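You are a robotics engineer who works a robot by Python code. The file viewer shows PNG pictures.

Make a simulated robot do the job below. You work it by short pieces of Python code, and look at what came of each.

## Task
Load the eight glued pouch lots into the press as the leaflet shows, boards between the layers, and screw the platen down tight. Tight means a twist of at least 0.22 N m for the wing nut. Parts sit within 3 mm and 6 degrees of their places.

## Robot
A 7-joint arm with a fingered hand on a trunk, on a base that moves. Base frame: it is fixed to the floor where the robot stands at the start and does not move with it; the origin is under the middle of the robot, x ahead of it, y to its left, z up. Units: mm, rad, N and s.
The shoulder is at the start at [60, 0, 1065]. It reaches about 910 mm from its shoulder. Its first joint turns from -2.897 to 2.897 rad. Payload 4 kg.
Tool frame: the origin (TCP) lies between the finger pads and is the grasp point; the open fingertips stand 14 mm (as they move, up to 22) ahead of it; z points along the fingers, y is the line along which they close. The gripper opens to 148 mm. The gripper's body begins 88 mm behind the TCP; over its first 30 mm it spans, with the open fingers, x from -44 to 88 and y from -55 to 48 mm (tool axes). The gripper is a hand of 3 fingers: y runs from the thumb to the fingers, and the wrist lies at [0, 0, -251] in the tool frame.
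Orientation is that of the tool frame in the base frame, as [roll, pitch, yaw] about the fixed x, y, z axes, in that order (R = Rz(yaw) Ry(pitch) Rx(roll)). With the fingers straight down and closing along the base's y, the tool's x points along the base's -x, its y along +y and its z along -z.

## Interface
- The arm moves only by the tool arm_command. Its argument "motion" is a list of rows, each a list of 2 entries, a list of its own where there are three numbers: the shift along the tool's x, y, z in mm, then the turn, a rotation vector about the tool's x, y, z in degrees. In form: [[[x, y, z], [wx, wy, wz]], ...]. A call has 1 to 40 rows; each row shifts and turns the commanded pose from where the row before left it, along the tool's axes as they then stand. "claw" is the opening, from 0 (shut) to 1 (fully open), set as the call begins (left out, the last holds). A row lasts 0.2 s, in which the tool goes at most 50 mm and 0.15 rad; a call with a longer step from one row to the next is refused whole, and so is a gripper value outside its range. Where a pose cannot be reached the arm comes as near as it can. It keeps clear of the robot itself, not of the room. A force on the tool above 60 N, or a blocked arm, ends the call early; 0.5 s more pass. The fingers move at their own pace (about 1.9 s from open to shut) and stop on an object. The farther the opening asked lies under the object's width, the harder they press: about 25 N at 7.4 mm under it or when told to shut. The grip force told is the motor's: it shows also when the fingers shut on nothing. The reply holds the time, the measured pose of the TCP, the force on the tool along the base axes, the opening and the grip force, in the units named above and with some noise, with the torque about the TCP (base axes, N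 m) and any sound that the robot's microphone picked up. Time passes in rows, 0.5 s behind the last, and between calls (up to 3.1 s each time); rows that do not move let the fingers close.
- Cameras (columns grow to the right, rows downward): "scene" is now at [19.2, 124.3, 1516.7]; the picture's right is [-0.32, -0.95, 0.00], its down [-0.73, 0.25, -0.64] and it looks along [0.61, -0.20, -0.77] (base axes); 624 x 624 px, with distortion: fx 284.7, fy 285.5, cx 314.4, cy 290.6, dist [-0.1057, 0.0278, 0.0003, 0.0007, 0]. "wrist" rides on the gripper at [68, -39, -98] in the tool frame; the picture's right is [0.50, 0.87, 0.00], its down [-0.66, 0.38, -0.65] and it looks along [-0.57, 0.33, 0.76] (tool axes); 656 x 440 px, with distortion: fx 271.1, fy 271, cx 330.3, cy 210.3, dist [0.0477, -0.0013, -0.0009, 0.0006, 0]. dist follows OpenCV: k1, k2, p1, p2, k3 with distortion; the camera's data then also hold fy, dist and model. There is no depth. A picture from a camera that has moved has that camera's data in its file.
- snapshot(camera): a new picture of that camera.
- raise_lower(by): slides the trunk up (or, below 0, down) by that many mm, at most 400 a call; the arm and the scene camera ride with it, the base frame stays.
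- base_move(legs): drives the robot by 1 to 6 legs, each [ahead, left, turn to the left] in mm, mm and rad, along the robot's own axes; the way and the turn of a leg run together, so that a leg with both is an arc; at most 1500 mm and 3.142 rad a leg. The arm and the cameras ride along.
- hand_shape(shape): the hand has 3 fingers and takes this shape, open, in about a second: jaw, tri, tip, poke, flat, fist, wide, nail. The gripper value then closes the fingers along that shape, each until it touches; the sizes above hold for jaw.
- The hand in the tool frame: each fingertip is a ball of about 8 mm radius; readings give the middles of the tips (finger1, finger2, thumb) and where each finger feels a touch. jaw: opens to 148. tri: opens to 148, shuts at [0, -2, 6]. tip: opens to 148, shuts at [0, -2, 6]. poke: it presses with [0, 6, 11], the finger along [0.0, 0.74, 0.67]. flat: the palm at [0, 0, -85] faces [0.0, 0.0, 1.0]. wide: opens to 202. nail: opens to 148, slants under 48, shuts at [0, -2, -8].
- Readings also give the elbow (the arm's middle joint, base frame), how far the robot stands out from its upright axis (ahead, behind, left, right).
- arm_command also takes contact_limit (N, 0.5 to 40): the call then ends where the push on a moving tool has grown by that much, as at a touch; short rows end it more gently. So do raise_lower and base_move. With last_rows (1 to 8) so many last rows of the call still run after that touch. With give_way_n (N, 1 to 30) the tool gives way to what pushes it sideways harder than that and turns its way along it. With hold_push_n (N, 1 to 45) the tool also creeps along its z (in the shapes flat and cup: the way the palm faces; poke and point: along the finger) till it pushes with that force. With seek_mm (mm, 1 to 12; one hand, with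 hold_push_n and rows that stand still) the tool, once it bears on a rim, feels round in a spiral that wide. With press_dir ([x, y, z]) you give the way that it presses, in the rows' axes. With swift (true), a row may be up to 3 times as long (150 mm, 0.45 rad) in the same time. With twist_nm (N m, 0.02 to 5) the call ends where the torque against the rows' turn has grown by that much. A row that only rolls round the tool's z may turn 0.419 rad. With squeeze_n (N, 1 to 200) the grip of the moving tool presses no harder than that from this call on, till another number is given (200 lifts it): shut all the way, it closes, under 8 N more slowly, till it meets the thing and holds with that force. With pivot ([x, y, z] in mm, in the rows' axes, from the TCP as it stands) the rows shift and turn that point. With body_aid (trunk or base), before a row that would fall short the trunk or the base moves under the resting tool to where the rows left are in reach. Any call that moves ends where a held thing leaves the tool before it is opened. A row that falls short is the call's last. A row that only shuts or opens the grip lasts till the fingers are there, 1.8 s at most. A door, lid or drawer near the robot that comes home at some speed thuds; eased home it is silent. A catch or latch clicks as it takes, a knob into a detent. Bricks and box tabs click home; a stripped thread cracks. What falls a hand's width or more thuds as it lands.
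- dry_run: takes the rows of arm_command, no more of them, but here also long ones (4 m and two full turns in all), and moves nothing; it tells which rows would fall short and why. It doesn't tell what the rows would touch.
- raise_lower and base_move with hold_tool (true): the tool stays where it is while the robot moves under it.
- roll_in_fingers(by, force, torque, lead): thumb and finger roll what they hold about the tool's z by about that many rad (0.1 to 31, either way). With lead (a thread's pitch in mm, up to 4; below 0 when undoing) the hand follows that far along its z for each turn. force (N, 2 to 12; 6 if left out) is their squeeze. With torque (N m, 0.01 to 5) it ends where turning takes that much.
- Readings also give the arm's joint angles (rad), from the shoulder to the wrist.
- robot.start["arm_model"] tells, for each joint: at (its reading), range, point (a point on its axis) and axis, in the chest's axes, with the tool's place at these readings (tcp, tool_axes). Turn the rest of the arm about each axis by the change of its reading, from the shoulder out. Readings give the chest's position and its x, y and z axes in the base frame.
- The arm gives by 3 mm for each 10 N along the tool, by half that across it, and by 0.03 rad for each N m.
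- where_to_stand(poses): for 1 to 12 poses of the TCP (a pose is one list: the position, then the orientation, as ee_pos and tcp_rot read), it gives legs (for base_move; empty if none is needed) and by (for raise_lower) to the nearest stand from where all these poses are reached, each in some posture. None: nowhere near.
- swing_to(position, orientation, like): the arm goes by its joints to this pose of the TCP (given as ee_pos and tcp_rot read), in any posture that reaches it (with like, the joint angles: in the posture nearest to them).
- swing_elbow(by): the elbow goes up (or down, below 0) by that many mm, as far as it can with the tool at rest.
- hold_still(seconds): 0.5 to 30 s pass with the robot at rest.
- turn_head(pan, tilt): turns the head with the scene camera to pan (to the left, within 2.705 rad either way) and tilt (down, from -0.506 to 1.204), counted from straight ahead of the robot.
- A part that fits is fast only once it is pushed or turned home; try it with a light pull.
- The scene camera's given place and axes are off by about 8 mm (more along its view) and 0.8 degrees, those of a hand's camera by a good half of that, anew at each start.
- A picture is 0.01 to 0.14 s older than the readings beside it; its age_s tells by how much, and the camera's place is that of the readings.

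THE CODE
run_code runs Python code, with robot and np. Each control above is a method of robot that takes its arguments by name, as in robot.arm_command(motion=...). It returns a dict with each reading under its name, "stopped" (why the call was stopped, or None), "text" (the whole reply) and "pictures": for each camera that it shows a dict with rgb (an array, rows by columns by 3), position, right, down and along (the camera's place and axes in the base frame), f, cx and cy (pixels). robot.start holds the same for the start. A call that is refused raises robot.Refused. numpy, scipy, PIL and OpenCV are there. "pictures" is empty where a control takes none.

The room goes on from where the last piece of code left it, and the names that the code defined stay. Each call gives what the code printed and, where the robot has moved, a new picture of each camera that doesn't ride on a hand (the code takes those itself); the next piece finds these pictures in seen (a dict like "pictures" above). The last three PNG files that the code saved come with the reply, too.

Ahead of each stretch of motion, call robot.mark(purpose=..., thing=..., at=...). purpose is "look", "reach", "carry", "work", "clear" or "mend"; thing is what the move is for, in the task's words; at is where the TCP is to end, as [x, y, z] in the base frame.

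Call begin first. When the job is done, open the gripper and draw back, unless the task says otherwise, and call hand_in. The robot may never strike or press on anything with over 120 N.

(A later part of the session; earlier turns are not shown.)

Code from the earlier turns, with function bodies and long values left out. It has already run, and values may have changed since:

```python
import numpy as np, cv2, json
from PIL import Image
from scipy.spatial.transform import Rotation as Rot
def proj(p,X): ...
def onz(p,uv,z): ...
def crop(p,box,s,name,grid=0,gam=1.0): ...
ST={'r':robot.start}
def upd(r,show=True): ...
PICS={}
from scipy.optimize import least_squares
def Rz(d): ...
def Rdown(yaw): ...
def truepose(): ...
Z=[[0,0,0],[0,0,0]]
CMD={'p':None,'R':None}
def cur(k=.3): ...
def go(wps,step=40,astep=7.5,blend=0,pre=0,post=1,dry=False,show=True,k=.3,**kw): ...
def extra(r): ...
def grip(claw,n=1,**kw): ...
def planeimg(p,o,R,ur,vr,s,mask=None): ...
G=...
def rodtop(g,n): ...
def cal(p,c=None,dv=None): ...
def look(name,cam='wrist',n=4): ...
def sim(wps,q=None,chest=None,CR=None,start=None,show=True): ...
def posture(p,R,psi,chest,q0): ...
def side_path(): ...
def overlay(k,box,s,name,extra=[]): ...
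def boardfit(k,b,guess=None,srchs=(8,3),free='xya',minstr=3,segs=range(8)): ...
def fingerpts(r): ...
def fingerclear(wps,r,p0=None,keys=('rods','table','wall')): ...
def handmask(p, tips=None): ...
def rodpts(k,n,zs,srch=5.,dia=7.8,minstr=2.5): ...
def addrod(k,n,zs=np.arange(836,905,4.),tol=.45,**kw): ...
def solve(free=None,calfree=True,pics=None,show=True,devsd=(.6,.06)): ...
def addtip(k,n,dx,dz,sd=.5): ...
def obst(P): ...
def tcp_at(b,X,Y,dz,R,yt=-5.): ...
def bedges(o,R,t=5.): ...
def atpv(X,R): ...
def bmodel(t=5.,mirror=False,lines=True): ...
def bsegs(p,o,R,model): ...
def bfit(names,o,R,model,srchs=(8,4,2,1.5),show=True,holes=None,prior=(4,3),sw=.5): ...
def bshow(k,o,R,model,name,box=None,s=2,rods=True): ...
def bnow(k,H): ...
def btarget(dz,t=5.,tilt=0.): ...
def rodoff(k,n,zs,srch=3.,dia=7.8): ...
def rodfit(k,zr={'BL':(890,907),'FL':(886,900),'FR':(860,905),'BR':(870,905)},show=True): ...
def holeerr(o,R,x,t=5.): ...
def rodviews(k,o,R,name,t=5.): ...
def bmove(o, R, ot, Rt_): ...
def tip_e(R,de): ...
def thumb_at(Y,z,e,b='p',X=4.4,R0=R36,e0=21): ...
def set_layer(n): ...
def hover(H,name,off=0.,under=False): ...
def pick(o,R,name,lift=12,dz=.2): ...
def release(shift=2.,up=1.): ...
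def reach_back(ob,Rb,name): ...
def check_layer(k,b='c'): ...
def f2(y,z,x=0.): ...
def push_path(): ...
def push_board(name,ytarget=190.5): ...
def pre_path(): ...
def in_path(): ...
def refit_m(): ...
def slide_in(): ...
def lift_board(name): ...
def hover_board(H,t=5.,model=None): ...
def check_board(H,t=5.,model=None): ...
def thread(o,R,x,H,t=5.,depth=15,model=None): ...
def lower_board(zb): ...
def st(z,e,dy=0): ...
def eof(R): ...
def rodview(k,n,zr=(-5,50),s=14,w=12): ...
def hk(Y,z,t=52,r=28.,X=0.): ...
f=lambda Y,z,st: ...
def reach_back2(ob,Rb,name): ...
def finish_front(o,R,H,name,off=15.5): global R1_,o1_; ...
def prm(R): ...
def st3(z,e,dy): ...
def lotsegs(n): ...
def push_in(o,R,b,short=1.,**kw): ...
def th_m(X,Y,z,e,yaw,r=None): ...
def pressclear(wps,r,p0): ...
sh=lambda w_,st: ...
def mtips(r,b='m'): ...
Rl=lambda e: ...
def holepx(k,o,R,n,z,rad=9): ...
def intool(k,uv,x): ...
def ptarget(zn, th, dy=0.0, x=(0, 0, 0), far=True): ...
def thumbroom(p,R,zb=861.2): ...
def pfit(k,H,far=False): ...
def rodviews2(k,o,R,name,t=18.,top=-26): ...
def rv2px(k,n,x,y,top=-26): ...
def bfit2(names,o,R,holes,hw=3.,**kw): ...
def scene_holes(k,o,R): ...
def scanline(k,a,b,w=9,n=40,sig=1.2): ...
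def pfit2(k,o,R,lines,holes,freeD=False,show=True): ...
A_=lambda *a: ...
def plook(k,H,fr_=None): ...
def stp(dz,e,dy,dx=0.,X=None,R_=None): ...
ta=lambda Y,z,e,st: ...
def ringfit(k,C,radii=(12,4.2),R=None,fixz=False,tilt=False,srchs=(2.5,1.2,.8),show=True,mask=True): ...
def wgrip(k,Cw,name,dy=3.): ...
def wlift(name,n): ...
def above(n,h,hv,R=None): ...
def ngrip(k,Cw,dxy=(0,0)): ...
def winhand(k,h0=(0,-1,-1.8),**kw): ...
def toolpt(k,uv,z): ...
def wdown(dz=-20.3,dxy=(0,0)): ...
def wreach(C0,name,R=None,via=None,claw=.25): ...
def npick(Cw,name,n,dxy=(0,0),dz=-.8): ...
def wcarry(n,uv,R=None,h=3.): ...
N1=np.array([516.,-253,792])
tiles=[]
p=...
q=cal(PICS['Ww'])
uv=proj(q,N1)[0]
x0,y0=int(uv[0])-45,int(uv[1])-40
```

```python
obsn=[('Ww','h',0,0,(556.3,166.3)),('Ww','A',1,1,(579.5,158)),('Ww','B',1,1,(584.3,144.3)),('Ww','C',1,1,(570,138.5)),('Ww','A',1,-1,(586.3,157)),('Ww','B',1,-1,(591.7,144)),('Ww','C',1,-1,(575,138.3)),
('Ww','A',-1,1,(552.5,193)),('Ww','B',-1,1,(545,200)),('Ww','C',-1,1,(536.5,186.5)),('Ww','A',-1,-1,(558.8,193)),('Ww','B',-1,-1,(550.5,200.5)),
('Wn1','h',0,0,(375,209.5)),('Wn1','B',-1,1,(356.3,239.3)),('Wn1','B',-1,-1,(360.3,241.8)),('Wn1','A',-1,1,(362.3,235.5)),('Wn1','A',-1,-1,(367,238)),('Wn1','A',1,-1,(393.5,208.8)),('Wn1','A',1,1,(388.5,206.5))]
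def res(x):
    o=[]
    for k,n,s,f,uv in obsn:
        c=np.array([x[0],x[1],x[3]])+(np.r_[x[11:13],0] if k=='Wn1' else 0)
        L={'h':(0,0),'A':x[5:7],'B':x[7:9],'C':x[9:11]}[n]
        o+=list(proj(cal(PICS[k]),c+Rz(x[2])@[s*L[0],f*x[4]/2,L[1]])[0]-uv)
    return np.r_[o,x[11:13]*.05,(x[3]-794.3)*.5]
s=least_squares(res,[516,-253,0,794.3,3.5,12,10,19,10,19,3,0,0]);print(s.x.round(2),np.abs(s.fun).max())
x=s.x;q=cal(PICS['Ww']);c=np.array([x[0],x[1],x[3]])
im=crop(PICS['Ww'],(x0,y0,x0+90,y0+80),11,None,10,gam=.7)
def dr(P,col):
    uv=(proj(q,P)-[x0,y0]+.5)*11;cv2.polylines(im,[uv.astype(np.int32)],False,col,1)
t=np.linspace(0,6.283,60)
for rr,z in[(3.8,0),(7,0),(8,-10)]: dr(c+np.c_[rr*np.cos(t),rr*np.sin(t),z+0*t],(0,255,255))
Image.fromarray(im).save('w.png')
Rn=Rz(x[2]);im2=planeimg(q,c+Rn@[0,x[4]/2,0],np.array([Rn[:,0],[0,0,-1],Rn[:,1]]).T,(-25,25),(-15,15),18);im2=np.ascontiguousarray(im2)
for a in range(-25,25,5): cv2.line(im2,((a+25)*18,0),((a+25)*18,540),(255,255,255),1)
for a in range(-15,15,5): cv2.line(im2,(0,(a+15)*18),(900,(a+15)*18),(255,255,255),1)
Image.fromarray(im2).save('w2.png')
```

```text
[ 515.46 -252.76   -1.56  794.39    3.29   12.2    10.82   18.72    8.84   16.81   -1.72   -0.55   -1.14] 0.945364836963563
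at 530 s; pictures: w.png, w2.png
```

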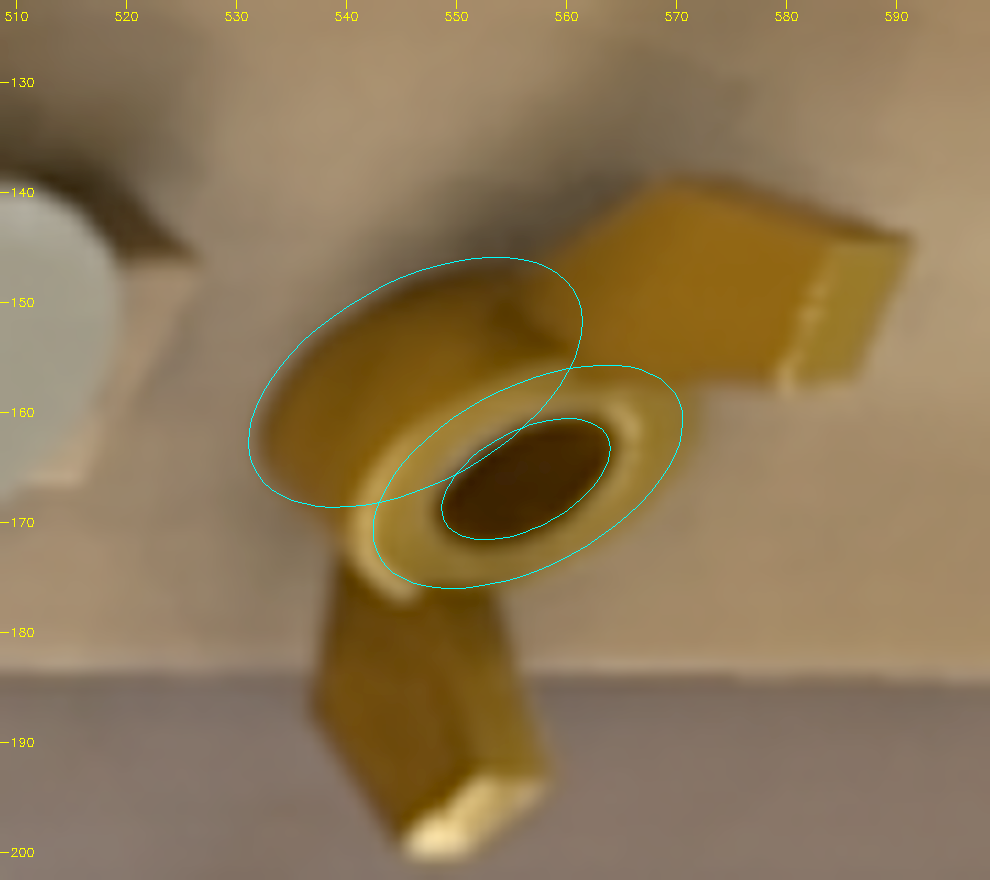

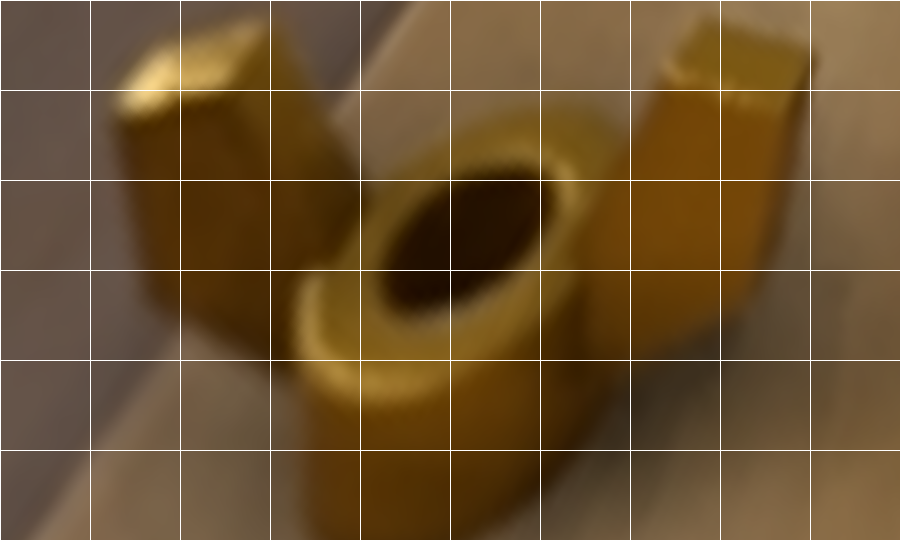

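```python
q=cal(PICS['Ww']);print('ridge end',onz(q,[[527,146],[516,166.5]],792.3))
q=cal(PICS['Wn1']);print('nut2',onz(q,[[447.5,235.3]],794.3))
q=cal(PICS['Sn']);NS=onz(q,[[417.6,318.3],[434.5,312],[445.2,308.3],[460.6,303.4]],794.3);print(NS, NS-NS[0]+[515.5,-252.8,794.3])
NUT=dict(t=3.3,A=(12.2,10.8),B=(18.7,8.8),C=(16.8,-1.7),D=(7.6,-6.5),E=(7.0,0),rh=7.7,ri=4.0,h=9.7)
N1=np.array([515.3,-253.2,794.2]);Rg=Rdown(88.4)
T=N1+[0,0,5.3]+Rg@[0,1.3,0]
p,R=cur()
wps=[(p+[0,-25,20],Rdown(-85)),(np.array([525,60,950.]),Rdown(-15)),(np.array([518,-150,940.]),Rdown(50)),(T+[0,3,70],Rg),(T+[0,0,23],None,20)]
sim(wps);print(fingerclear(wps,23,keys=('rods',)),T)
```

```text
ridge end [[ 528.17 -231.34  792.3 ]
 [ 514.5  -231.28  792.3 ]]
nut2 [[ 517.76 -305.56  794.3 ]]
[[ 514.6  -254.11  794.3 ]
 [ 517.21 -306.3   794.3 ]
 [ 518.08 -340.12  794.3 ]
 [ 518.11 -389.72  794.3 ]] [[ 515.5  -252.8   794.3 ]
 [ 518.11 -305.    794.3 ]
 [ 518.98 -338.81  794.3 ]
 [ 519.01 -388.41  794.3 ]]
[534. 250. 948.] clear 90 rods err 0.0 q [-2.    0.72 -1.85  1.83  0.68  1.55  1.54] elbow [ 212.  210. 1175.]
[525.  60. 950.] clear 105 rods err 0.2 q [-2.42  0.41 -2.44  2.11  0.27  1.36  0.14] elbow [ 203.   91. 1234.]
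[ 518. -150.  940.] clear 101 rods err 0.2 q [-1.91  0.24 -2.56  2.07  0.13  1.28 -1.58] elbow [ 271.   54. 1249.]
[ 515. -249.  870.] clear 143 rods err 0.1 q [-1.79 -0.06 -2.57  2.04 -0.04  1.05 -2.3 ] elbow [ 299.  -43. 1249.]
[ 515. -252.  822.] clear 109 table err 0.3 q [-1.81 -0.14 -2.57  2.12 -0.1   0.91 -2.25] elbow [ 306.  -70. 1244.]
[(10, 'rods'), (18, 'rods'), (15, 'rods'), (86, 'rods'), (187, 'rods')] [ 515.34 -251.9   799.5 ]
at 530 s; pictures: none, as the robot has not moved
```

```python
robot.mark(purpose='reach',thing='wing nut',at=T.tolist())
r=go([(p+[0,-6,16],Rdown(-90))],post=0,show=False)
r=upd(robot.hand_shape(shape='jaw'))
r=go(wps[1:],step=36,astep=8.2,blend=1,post=2,claw=.205)
print(r['fingertips'])
look('Na',n=8);crop(PICS['Na'],(250,110,390,230),7,'w.png',10,gam=.7)
```

```text
> joints allow a turn about the tool's z of: [1.571, 0.0]
pos [535.  268.1 945.5] rpy [-3.141, -0.004, -0.004] F [-0.3, 0.2, -0.4] T [0.04, -0.01, 0.04] w 141.1 g 0.0 stop None
pos [ 514.6 -251.1  823.9] rpy [3.14, -0.003, 3.109] F [0.3, -0.1, 0.4] T [-0.02, -0.01, -0.02] w 30.6 g 0.1 stop None
  true [ 514.16 -250.52  823.41] err [-1.18  1.38  0.91] [ 0.09  0.2  -0.22] rows 28
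  > mean force: [0.18, 0.01, -0.16]
  > joints allow a turn about the tool's z of: [5.236, -1.745]
[[19.7, 11.0, 5.8], [-19.3, 10.8, 6.2], [0.3, -23.5, 6.1]]
at 538 s; pictures: scene, w.png
```

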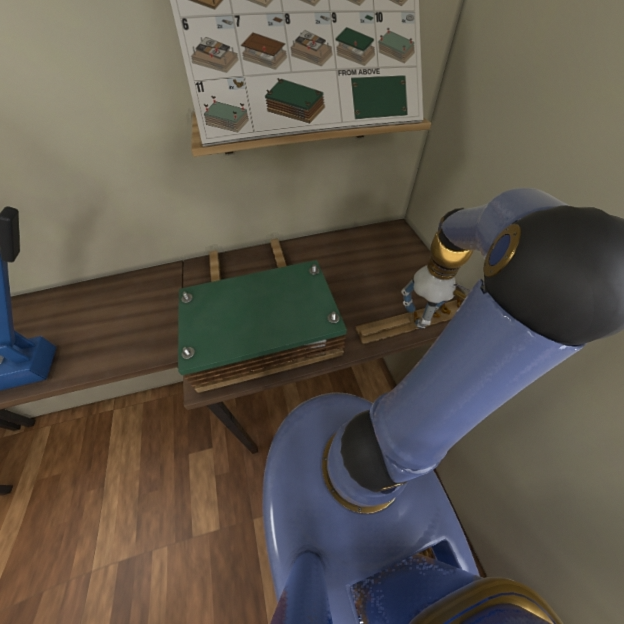

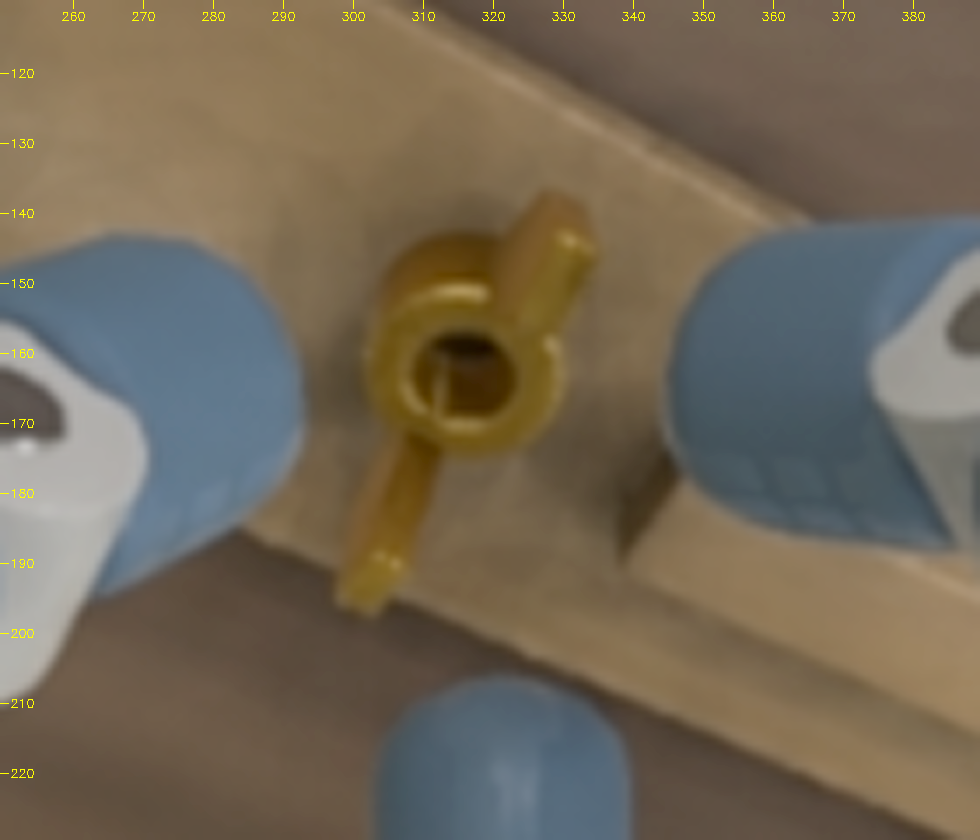

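```python
def nutparts(M=NUT):
    t=np.linspace(0,2*np.pi,36,endpoint=False);ring=lambda r,z:np.c_[r*np.cos(t),r*np.sin(t),z+0*t]
    hub=np.r_[ring(M['rh']-.5,0),ring(M['rh'],-.6),ring(M['rh'],-M['h'])]
    W=[np.array([[s*M[n][0],f*M['t']/2,M[n][1]] for n in 'EABCD' for f in(-1,1)]) for s in(1,-1)]
    return [hub]+W,ring(M['ri'],0)
def nutfit(k,C,Rn,free=(0,1,2,5),ss=6,name='w.png',M=NUT,prior=None,show=True):
    q=cal(PICS[k]);C=np.array(C,float);uv=proj(q,C)[0];w=int(271*26/np.linalg.norm(q['position']-C))+2
    x0,y0=max(int(uv[0])-w,0),max(int(uv[1])-w,0);a=q['rgb'][y0:y0+2*w,x0:x0+2*w].astype(float);H,Wd=a.shape[:2]
    sc=(np.minimum(a[...,0],a[...,1]*1.3)-a[...,2])/(a[...,0]+a[...,2]+8);S=np.clip((sc-.36)/.22,0,1)
    fing=cv2.dilate(((a[...,2]>a[...,0]+6)&(a[...,2]>a[...,1]-2)).astype(np.uint8),np.ones((3,3),np.uint8))>0
    parts,hole_=nutparts(M);L=a.mean(2)
    def un(v):
        x=np.zeros(6);x[list(free)]=v;return C+x[:3],Rot.from_rotvec(np.radians(x[3:])).as_matrix()@Rn
    def P(X,c,R): return ((proj(q,c+X@R.T)-[x0,y0]+.5)*ss-.5)
    def rend(Ps):
        m=np.zeros((H*ss,Wd*ss),np.uint8)
        for p in Ps: cv2.fillConvexPoly(m,cv2.convexHull((p*16).round().astype(np.int32)),255,cv2.LINE_AA,4)
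        return cv2.resize(m,(Wd,H),interpolation=cv2.INTER_AREA)/255.
    for sg in(2.,.9):
        Sb=cv2.GaussianBlur(S,(0,0),sg*.8)
        def res(v):
            c,R=un(v);m=rend([P(X,c,R) for X in parts]);m=np.where(fing,S,m)
            return np.r_[(cv2.GaussianBlur(m,(0,0),sg)-Sb).ravel(),v*(prior if prior is not None else .01)]
        def jac(v):
            st=np.array([.15 if i<3 else .8 for i in free]);return np.array([(res(v+e*st)-res(v-e*st))/(2*st@e) for e in np.eye(len(free))]).T
        v=least_squares(res,np.zeros(len(free)) if sg>1 else v,jac,loss='soft_l1',f_scale=.3,max_nfev=15).x
    c,R=un(v)
    if name:
        s=max(4,900//(2*w));im=crop(q,(x0,y0,x0+Wd,y0+H),s,None,10,gam=.7)
        for X in parts: cv2.polylines(im,[cv2.convexHull(((P(X,c,R)+.5)/ss*s).astype(np.int32))],True,(0,255,255),1)
        cv2.polylines(im,[((P(hole_,c,R)+.5)/ss*s).astype(np.int32)],True,(255,0,0),1);Image.fromarray(im).save(name)
    p,Rt_=PICS[k]['tcp'],PICS[k]['R']
    if show: print(k,'nut',c.round(2),'yaw %.1f'%np.degrees(np.arctan2(R[1,0],R[0,0])),'axis',R[:,2].round(3),'in tool',(Rt_.T@(c-p)).round(2),'axis t',(Rt_.T@R[:,2]).round(3))
    return c,R
c,Rn=nutfit('Na',N1,Rz(-1.6));c2,_=nutfit('Na',N1,Rz(-1.6),free=(0,1,5),name='w2.png');print(onz(cal(PICS['Na']),[[316,163.2]],794.2))
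```

```text
Na nut [ 519.97 -251.78  788.71] yaw -1.6 axis [0. 0. 1.] in tool [-5.98 -1.13 34.68] axis t [ 0.  0. -1.]
Na nut [ 516.92 -253.07  794.2 ] yaw -1.0 axis [0. 0. 1.] in tool [-2.95 -2.51 29.2 ] axis t [ 0.  0. -1.]
[[ 516.21 -253.21  794.2 ]]
at 538 s; pictures: w.png, w2.png
```

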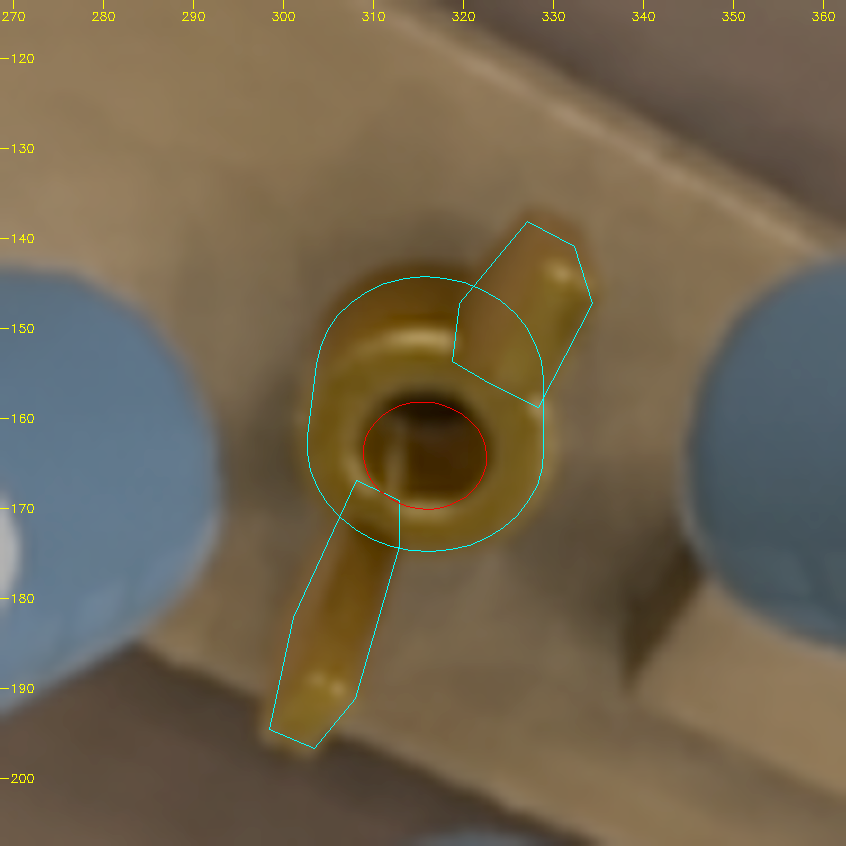

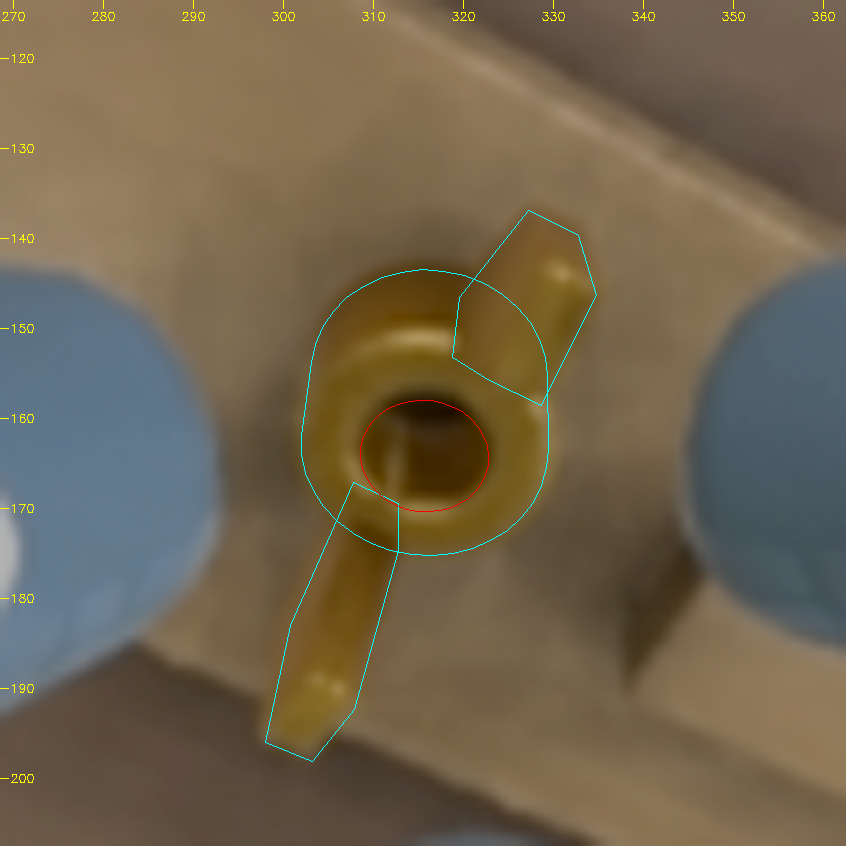

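```python
p,R=cur(0);d=np.array([516.4,-251.9,799.3])-PICS['Na']['tcp'];print(d)
r=go([(p+[d[0],d[1],-12],None,12),(p+d,None,5)],k=0,post=0,contact_limit=3)
r=grip(0,n=2,squeeze_n=10)
look('Ng',n=8);crop(PICS['Ng'],(265,135,375,235),9,'w.png',10,gam=.7)
```

```text
[  2.24  -1.38 -24.11]
pos [ 516.2 -253.4  801. ] rpy [3.14, -0.003, 3.109] F [-0.1, 0.9, 1.1] T [0.03, -0.04, 0.02] w 31.7 g 0.0 stop stopped in row 5: the force on the tool changed by as much as was asked; the commanded pose now lies on the row's line, as far along as the tool got
  true [ 517.43 -252.95  800.09] err [-0.15  0.33  1.7 ] [ 0.13  0.25 -0.13] rows 5
  > touch: [[18.4, 11.3, 15.0], -, -]
  > joints allow a turn about the tool's z of: [5.061, -1.745]
  > stopped in row 5: the force on the tool changed by as much as was asked; the commanded pose now lies on the row's line, as far along as the tool got
pos [ 516.1 -253.5  801.5] rpy [-3.141, -0.003, 3.109] F [-0.2, -0.2, 2.8] T [0.03, 0.0, 0.02] w 13.6 g 0.0 stop None
  tips [[14.3, 8.2, 6.2], [-12.9, 8.1, 5.4], [0.2, -14.7, 5.9]]
  > mean force: [-0.19, 0.23, 1.56]
  > touch: [[12.8, 4.7, 11.8], [-13.4, 1.2, 6.2], [0.3, -12.0, 10.0]]
  > joints allow a turn about the tool's z of: [5.061, -1.745]
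at 540 s; pictures: scene, w.png
```

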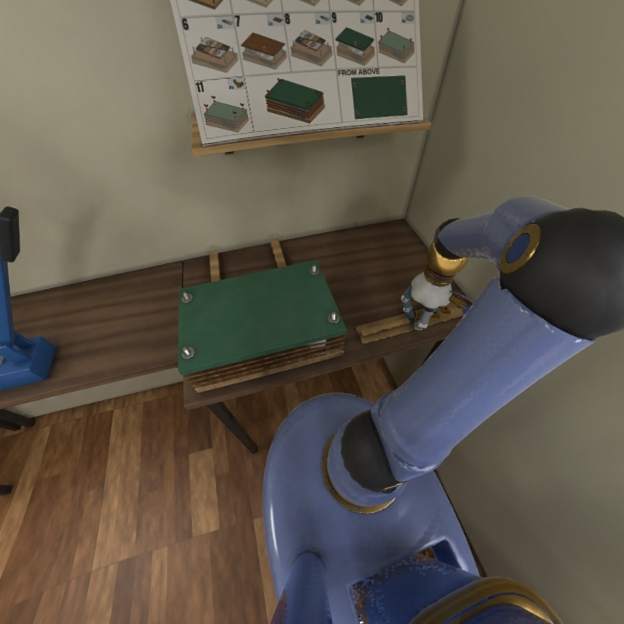

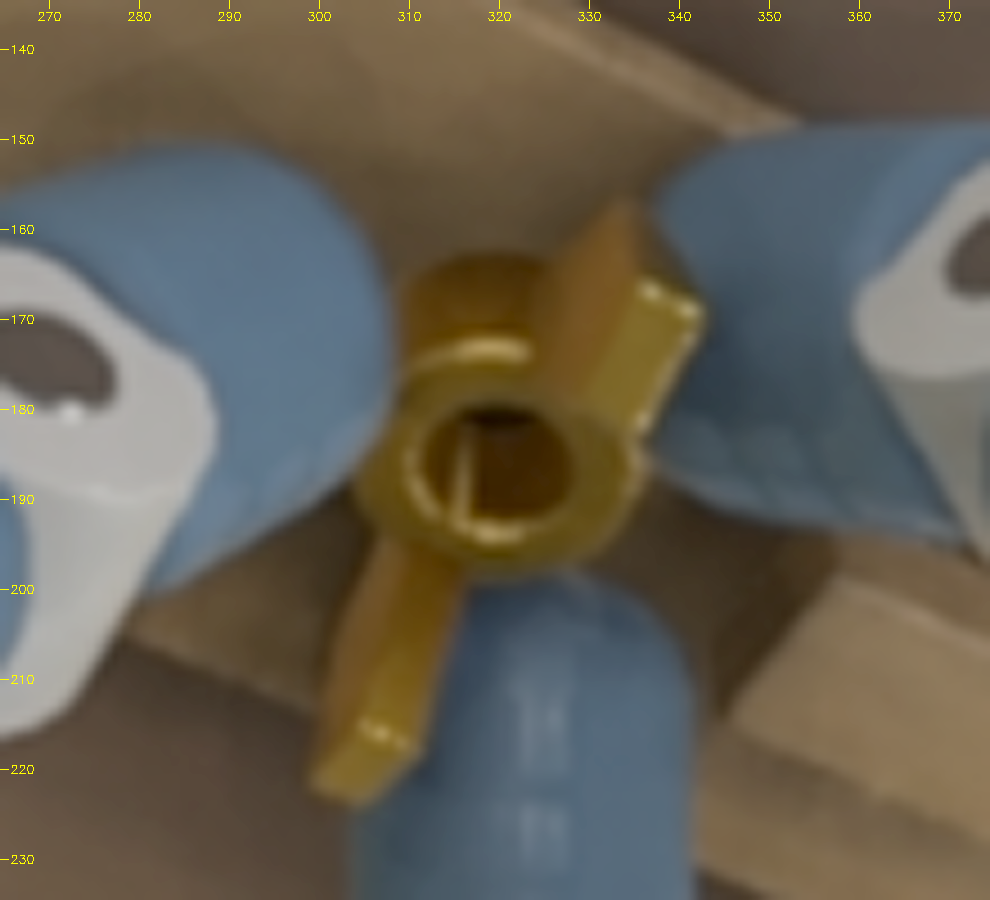

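```python
robot.mark(purpose='carry',thing='wing nut',at=(rodtop(G,'FR')+[0,0,14]).tolist())
p,R=cur(0);r=go([(p+[0,0,6],None,6),(p+[0,0,22],None,10)],k=0,pre=1,post=1);print(r['fingertips'])
look('Ng',n=8);p,R=PICS['Ng']['tcp'],PICS['Ng']['R']
c,Rn=nutfit('Ng',p+R@[0,-1,5],Rz(-1.6),free=(0,1,3,4,5))
```

```text
pos [ 517.  -253.2  823.5] rpy [-3.141, -0.003, 3.109] F [0.2, 0.4, -0.5] T [-0.02, -0.01, -0.02] w 12.8 g 6.9 stop None
  true [ 516.89 -253.26  821.95] err [-0.47 -0.21 -0.62] [-0.07 -0.11 -0.07] rows 5
  > touch: [[8.8, 4.3, 5.7], [-5.3, 2.6, 5.1], [2.3, -10.3, 5.8]]
  > joints allow a turn about the tool's z of: [5.236, -1.745]
[[11.7, 7.5, 6.0], [-9.4, 6.0, 4.9], [0.2, -14.7, 5.9]]
Ng nut [ 517.48 -254.63  816.95] yaw -3.1 axis [ 0.15 -0.12  0.98] in tool [-0.65 -1.36  5.  ] axis t [-0.15 -0.12 -0.98]
at 542 s; pictures: scene, w.png
```

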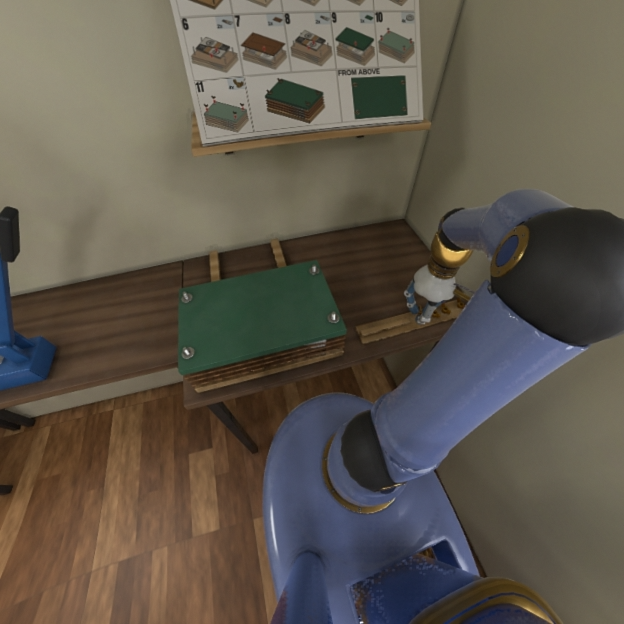

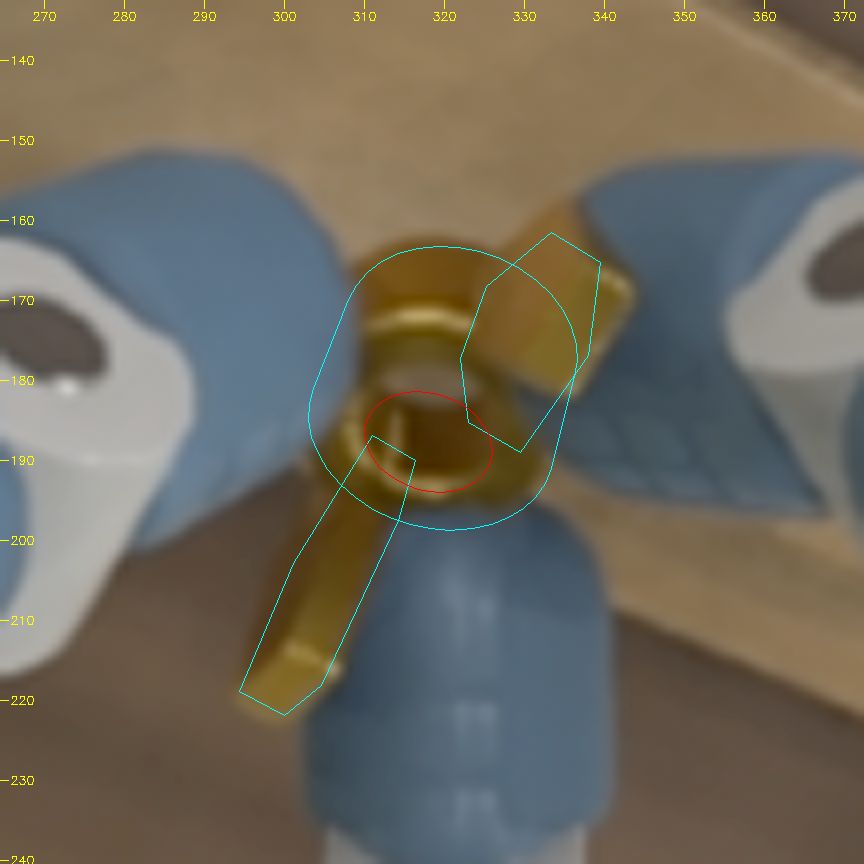

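```python
look('Ng',n=10);crop(PICS['Ng'],(285,150,355,230),12,'w.png',5,gam=.65);print(ST['r']['fingertips'])
```

```text
[[11.7, 7.5, 6.0], [-9.4, 6.0, 4.9], [0.2, -14.7, 5.9]]
at 542 s; pictures: w.png
```

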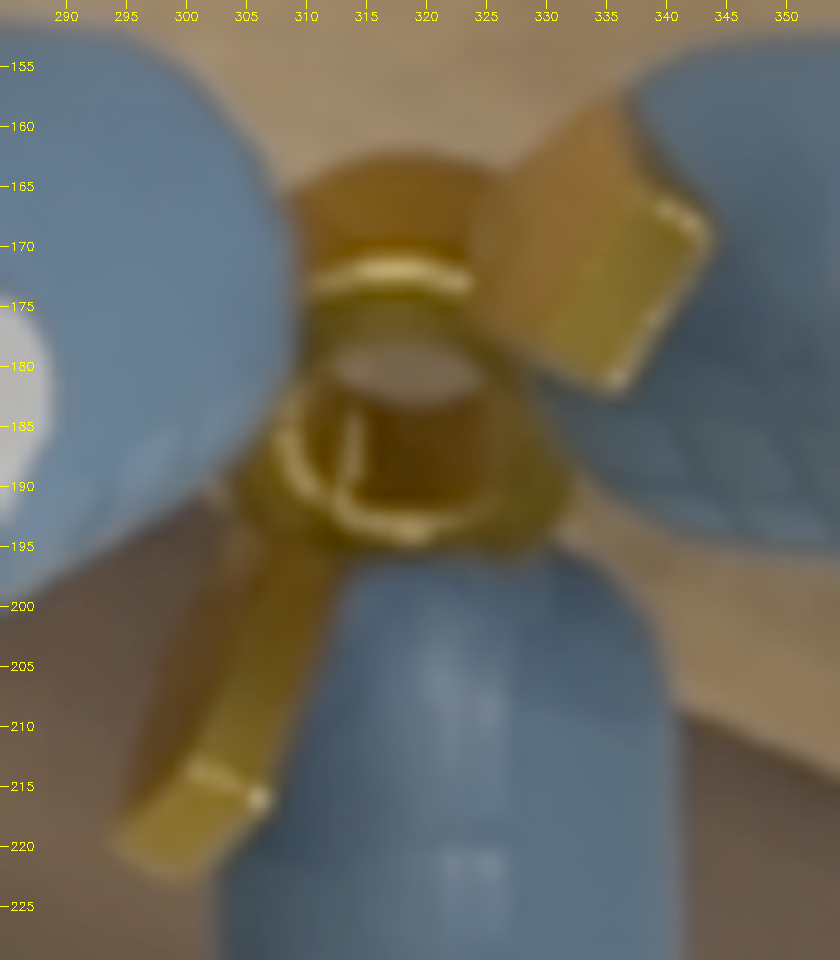

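```python
def cornerfit(k,obs,c0,R0,zprior=None,extra_=None):
    q=cal(PICS[k]);p,Rt_=PICS[k]['tcp'],PICS[k]['R']
    def un(x): return c0+x[:3],Rot.from_rotvec(np.radians(x[3:])).as_matrix()@R0
    def res(x):
        c,R=un(x);o=[]
        for n,s,f,uv in obs:
            if n=='base':   # near edge of hub's base
                d=R.T@(q['position']-c);d[2]=0;d/=np.linalg.norm(d);o.append(proj(q,c+R@(d*NUT['rh']+[0,0,-NUT['h']]))[0][1]-uv[1]);continue
            L=(0,0) if n=='h' else NUT[n];o+=list((proj(q,c+R@[s*L[0],f*NUT['t']/2,L[1]])[0]-uv)*(2 if n=='h' else 1))
        return np.r_[o,x[2]*(zprior or .01)]
    s=least_squares(res,np.zeros(6));c,R=un(s.x)
    print(k,'nut',c.round(2),'yaw %.1f'%np.degrees(np.arctan2(R[1,0],R[0,0])),'axis',R[:,2].round(3),'in tool',(Rt_.T@(c-p)).round(2),'axis t',(Rt_.T@R[:,2]).round(3),'res',np.abs(s.fun).max().round(2))
    return c,R
# nut frame: x toward the near wing (tool +x), z up
p,R=PICS['Ng']['tcp'],PICS['Ng']['R'];R0=R@np.diag([1,-1,-1.])
ob=[('A',1,1,(329.5,179.3)),('A',1,-1,(336,182.3)),('B',1,1,(338,165)),('B',1,-1,(344,168.5)),('C',1,1,(334.5,157.3)),('A',-1,1,(300.7,212.7)),('A',-1,-1,(307,216)),('B',-1,1,(293.8,219.7)),('B',-1,-1,(299.7,223)),('base',0,0,(318,162.2)),('h',0,0,(317.7,185.3))]
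cornerfit('Ng',ob,p+R@[0,-1,5.3],R0);cn,Rnn=cornerfit('Ng',ob,p+R@[0,-1,5.3],R0,zprior=2)
# reference: the same fit on the nut standing on the strip
p,R=PICS['Na']['tcp'],PICS['Na']['R'];crop(PICS['Na'],(285,125,355,205),12,'w.png',5,gam=.65)
```

```text
Ng nut [ 517.65 -254.85  814.9 ] yaw 172.4 axis [-0.04  0.01  1.  ] in tool [-0.83 -1.57  7.05] axis t [ 0.04  0.01 -1.  ] res 0.95
Ng nut [ 516.55 -255.26  816.46] yaw 172.9 axis [-0.03 -0.    1.  ] in tool [ 0.27 -2.01  5.49] axis t [ 0.03 -0.   -1.  ] res 1.28
at 542 s; pictures: w.png
```

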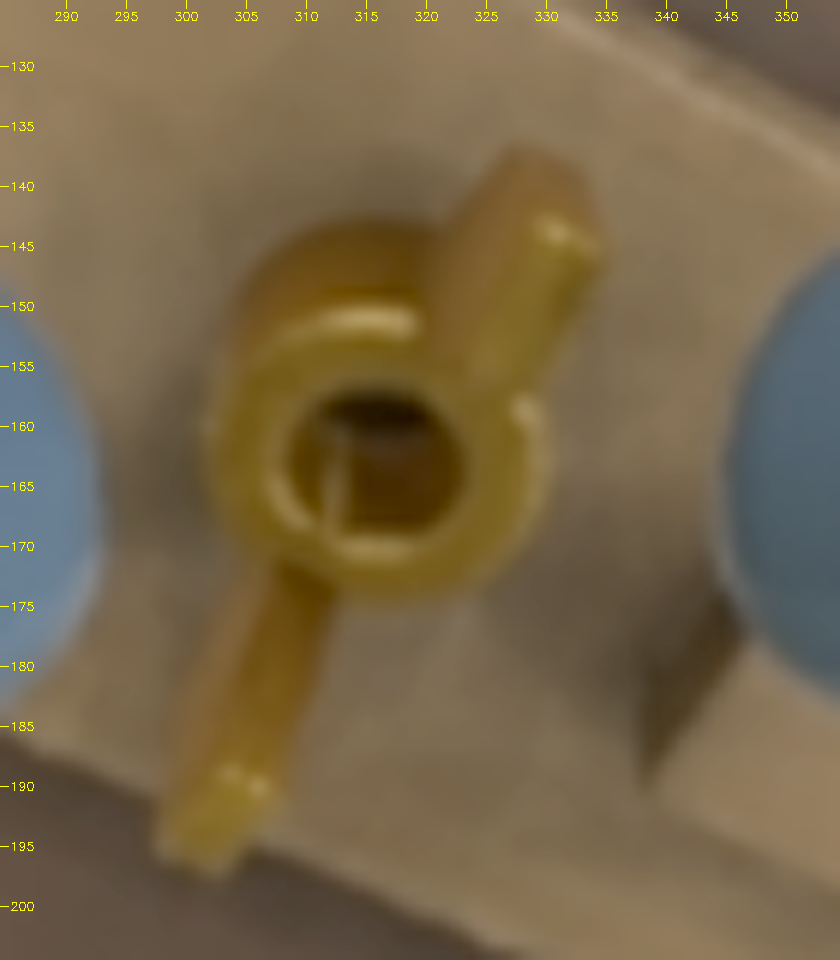

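```python
print([j['range'] for j in robot.start['arm_model']['joints']] if 'joints' in robot.start['arm_model'] else robot.start['arm_model'])
hv=np.array([0,-1.9,15.3]);R1=Rdown(130);p,_=cur(0)
P=rodtop(G,'FR')+[0,0,4]-R1@hv
wps=[(p+[0,3,30],None,20),(np.array([518,-205,925.]),Rdown(100)),(np.array([520,-150,952.]),Rdown(112)),(P+[0,-22,18],R1,32),(P+[0,0,9],None,14),(P,None,5)]
q=sim(wps);sim([(P,Rdown(130-a)) for a in(80,160,240,320)],q=q)
```

```text
{'at': [0.43092, 0.148, -0.00785, 1.8977, 0.00157, 1.09589, -2.01044], 'range': [[-2.86234, 2.86234], [-1.46608, 2.05949], [-2.56563, 2.56563], [0.03491, 2.56563], [-2.86234, 2.86234], [-2.00713, 2.00713], [-3.00197, 3.00197]], 'point': [[60.0, 0.0, -161.7], [60.0, 0.0, 0.2], [73.5, -6.3, 100.1], [137.7, -36.1, 327.7], [236.2, -82.3, 312.9], [413.2, -165.5, 212.3], [413.2, -165.5, 142.3]], 'axis': [[0.0, 0.0, -1.0], [0.4178, 0.9086, 0.0], [0.134, -0.0616, 0.9891], [0.4247, 0.9053, -0.0011], [0.8049, -0.3782, -0.4572], [0.4254, 0.905, 0.0002], [0.0002, 0.0002, -1.0]], 'slides': [False, False, False, False, False, False, False], 'tcp': [413.2, -165.5, -38.3], 'tool_axes': [[-1.0, -0.0003, -0.0002], [-0.0003, 1.0, 0.0002], [0.0002, 0.0002, -1.0]]}
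[ 517. -250.  853.] clear 124 table err 0.0 q [-1.4  -0.14 -2.12  2.07 -0.14  1.01 -2.19] elbow [ 289.  -69. 1246.]
[ 518. -205.  925.] clear 151 table err 0.0 q [-1.36  0.17 -2.15  2.01  0.15  1.23 -2.6 ] elbow [ 307.   31. 1250.]
[ 520. -150.  952.] clear 151 rods err 0.3 q [-1.49  0.35 -2.27  2.03  0.27  1.35 -2.83] elbow [ 305.   92. 1239.]
[523. -46. 948.] clear 105 rods err 0.0 q [-1.74  0.55 -2.32  2.13  0.4   1.42 -2.99] elbow [ 270.  158. 1215.]
[523. -24. 939.] clear 95 rods err 0.3 q [-1.77  0.6  -2.29  2.16  0.44  1.42 -2.96] elbow [ 263.  171. 1208.]
[523. -24. 930.] clear 86 rods err 0.2 q [-1.76  0.59 -2.28  2.19  0.45  1.39 -2.96] elbow [ 264.  171. 1208.]
[523. -24. 930.] clear 86 rods err 0.0 q [-1.38  0.92 -2.23  2.19  0.68  1.62 -1.94] elbow [ 346.  245. 1136.]
[523. -24. 930.] clear 86 rods err 0.0 q [-1.05  1.26 -2.33  2.19  0.83  1.94 -0.88] elbow [ 447.  259. 1041.]
[523. -24. 930.] clear 84 rods err 0.0 q [-0.99  1.32 -2.36  2.19  0.85  2.    0.46] elbow [ 465.  255. 1024.]
[523. -24. 930.] clear 84 rods err 0.0 q [-0.99  1.32 -2.36  2.19  0.85  2.    1.85] elbow [ 465.  255. 1024.]
at 542 s; pictures: none, as the robot has not moved
```

```python
R1=Rdown(112);P=rodtop(G,'FR')+[0,0,4]-R1@hv
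wps=[(p+[0,3,30],None,20),(np.array([518,-205,920.]),Rdown(97)),(np.array([520,-150,946.]),Rdown(103)),(P+[0,-22,16],R1,32),(P+[0,0,8],None,14),(P,None,5)]
r=go(wps,step=30,blend=1,post=3,k=0);print(r['fingertips'])
look('Nb',n=10);crop(PICS['Nb'],(280,115,360,230),8,'w.png',5,gam=.65)
```

```text
pos [521.5 -24.8 929.6] rpy [3.14, 0.002, -2.757] F [0.1, 0.6, 0.6] T [0.0, 0.01, -0.03] w 12.5 g 10.2 stop None
  true [521.16 -25.09 928.03] err [-1.88 -0.91 -2.44] [ 0.09 -0.04  0.15] rows 19
  > mean force: [0.3, -0.24, -0.35]
  > touch: [[8.5, 2.8, 6.0], [-4.9, 3.4, 5.3], [2.3, -9.7, 5.5]]
  > joints allow a turn about the tool's z of: [6.283, -0.524]
[[12.2, 5.6, 4.9], [-10.4, 4.4, 5.1], [0.2, -14.7, 5.9]]
at 546 s; pictures: scene, w.png
```

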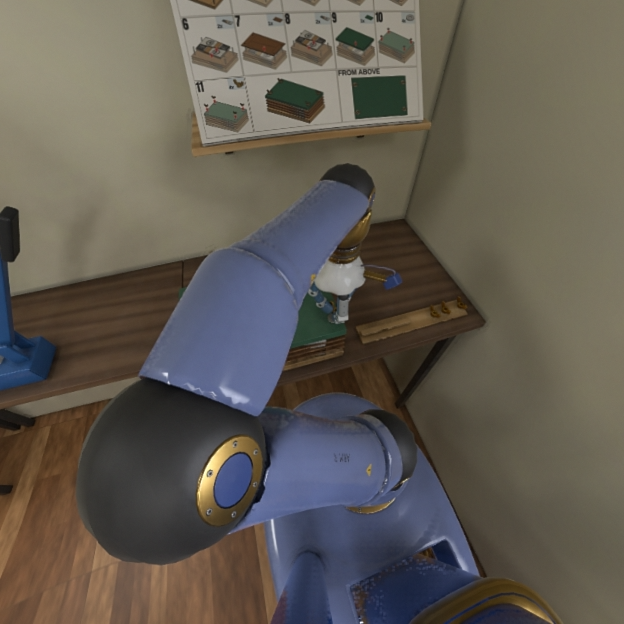

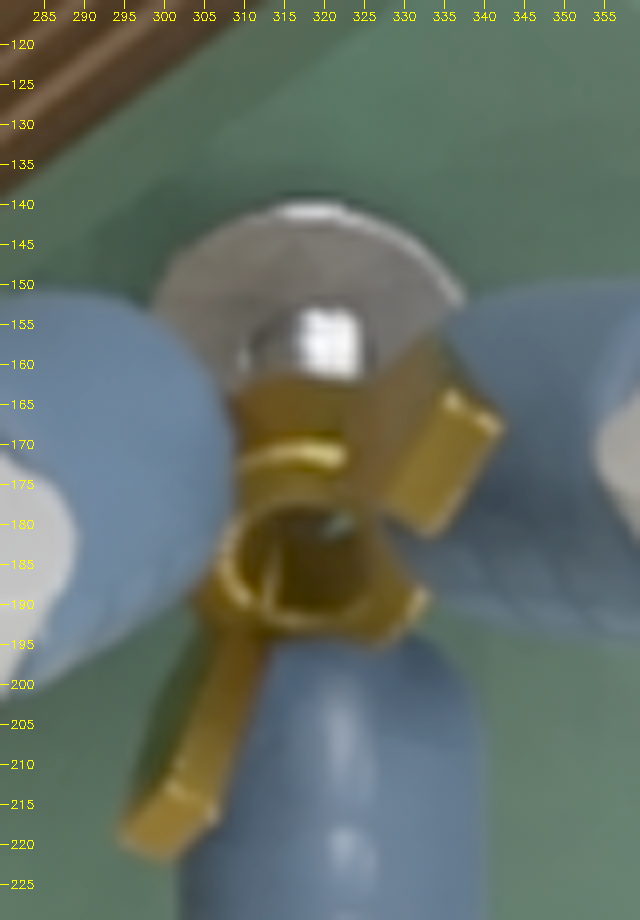

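```python
im=crop(PICS['Nb'],(290,135,350,228),11,None,5,gam=.6);q=cal(PICS['Nb'])
Image.fromarray(im).save('w.png')
Cw,_=ringfit('Nb',rodtop(G,'FR')-[0,0,17.4],radii=(12,),mask=False,fixz=True)
```

```text
Nb ring [523.72 -25.36 893.78] n 28 inl 0.84 normal [0. 0. 1.]
at 546 s; pictures: w.png
```

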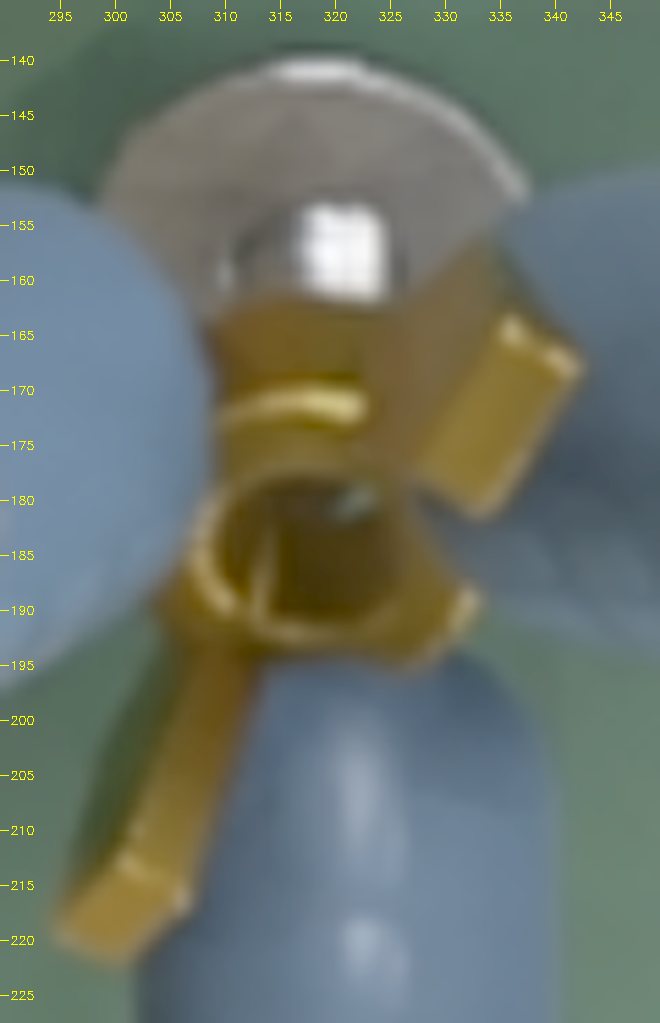

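```python
p,R=PICS['Nb']['tcp'],PICS['Nb']['R'];R0=R@np.diag([1,-1,-1.])
ob=[('A',1,1,(327,178.3)),('A',1,-1,(333.7,181.8)),('B',1,1,(335.7,163.5)),('B',1,-1,(342.6,167.6)),('C',1,1,(333.3,156.3)),('A',-1,1,(300.7,212.3)),('A',-1,-1,(307,216)),('B',-1,1,(294.2,219.3)),('B',-1,-1,(300,222.7)),('base',0,0,(318,161.4)),('h',0,0,(317.2,184.3))]
cornerfit('Nb',ob,p+R@[0,-1,5.6],R0);cn,Rnn=cornerfit('Nb',ob,p+R@[0,-1,6],R0,zprior=2)
B=cn-9.7*Rnn[:,2];print('base',B,R.T@(B-p))
for dz in(0,-.8):
    rod=onz(q,[[319.4,159.2]],893.8+dz)[0];print(rod,rod-B,R.T@(rod-B))
print(proj(q,B),proj(q,np.r_[rod[:2],910.4]))
```

```text
Nb nut [522.01 -27.07 921.68] yaw -161.3 axis [-0.01 -0.02  1.  ] in tool [-0.03 -2.16  6.35] axis t [ 0.02 -0.02 -1.  ] res 1.04
Nb nut [521.84 -27.24 921.99] yaw -161.2 axis [-0.01 -0.02  1.  ] in tool [ 0.19 -2.25  6.03] axis t [ 0.01 -0.02 -1.  ] res 1.1
base [521.91 -27.02 912.3 ] [ 0.05 -2.09 15.73]
[523.15 -25.25 893.8 ] [  1.24   1.77 -18.5 ] [-1.79  1.15 18.5 ]
[523.47 -24.9  893.  ] [  1.56   2.11 -19.3 ] [-2.22  1.35 19.3 ]
[[318.08 174.04]] [[318.51 176.21]]
at 546 s; pictures: none, as the robot has not moved
```

```python
p,R=cur(0);p=p+[1.4,1.8,0]
r=go([(p,None),(p+[0,0,-7],None,1.8)],k=0,post=1,contact_limit=2.5)
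print(r['fingertips'])
look('Nc',n=10);crop(PICS['Nc'],(290,135,350,228),11,'w.png',5,gam=.6)
```

```text
pos [523.4 -22.7 924.3] rpy [3.14, 0.002, -2.757] F [-0.1, -0.7, 0.0] T [0.01, 0.01, 0.0] w 12.5 g 10.1 stop None
  true [524.17 -23.83 922.96] err [-0.27 -1.44 -0.51] [ 0.11 -0.05  0.08] rows 6
  > touch: [[9.2, 1.3, 6.1], [-5.0, 1.7, 4.6], [2.4, -9.4, 5.6]]
  > joints allow a turn about the tool's z of: [6.283, -0.698]
[[12.2, 6.2, 5.7], [-10.4, 4.4, 5.1], [0.2, -14.7, 5.9]]
at 547 s; pictures: scene, w.png
```

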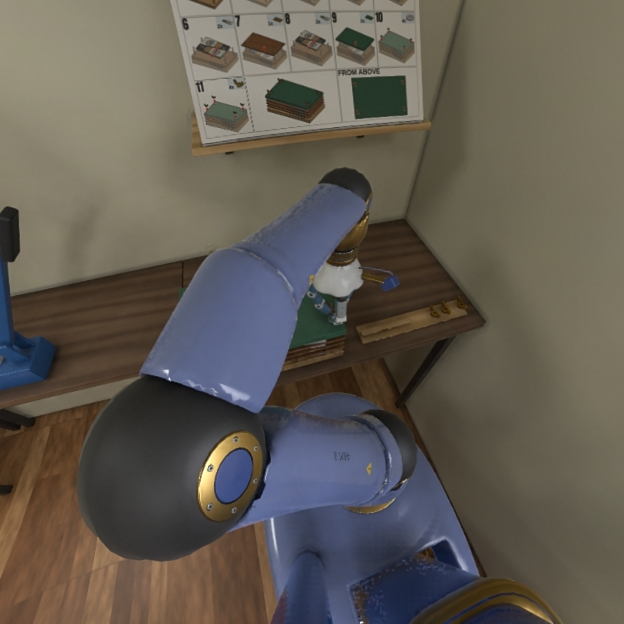

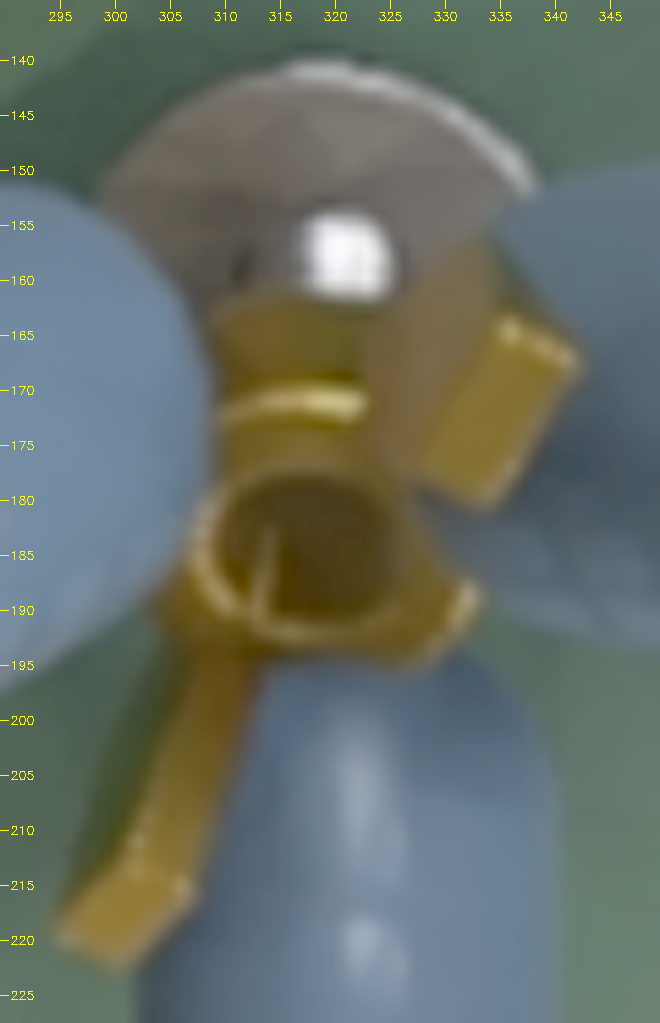

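```python
robot.mark(purpose='work',thing='wing nut',at=(rodtop(G,'FR')+[0,0,8]).tolist())
r=upd(robot.arm_command(motion=[Z]*7,hold_push_n=3));CMD['p']=None;extra(r);print(r['fingertips'],truepose()[0])
look('Nc',n=10);crop(PICS['Nc'],(290,135,350,228),11,'w.png',5,gam=.6)
```

```text
pos [524.7 -23.2 917. ] rpy [3.14, 0.001, -2.757] F [0.6, 0.3, 0.6] T [0.0, 0.07, -0.04] w 12.9 g 10.0 stop None
  > mean force: [0.41, 0.23, -0.3]
  > touch: [[8.8, 1.8, 6.0], [-4.7, 3.1, 5.1], [1.6, -11.0, 6.4]]
  > joints allow a turn about the tool's z of: [6.283, -0.698]
[[12.2, 6.2, 5.7], [-10.0, 5.7, 4.7], [0.2, -14.7, 5.9]] [524.02 -22.92 916.37]
at 549 s; pictures: scene, w.png
```

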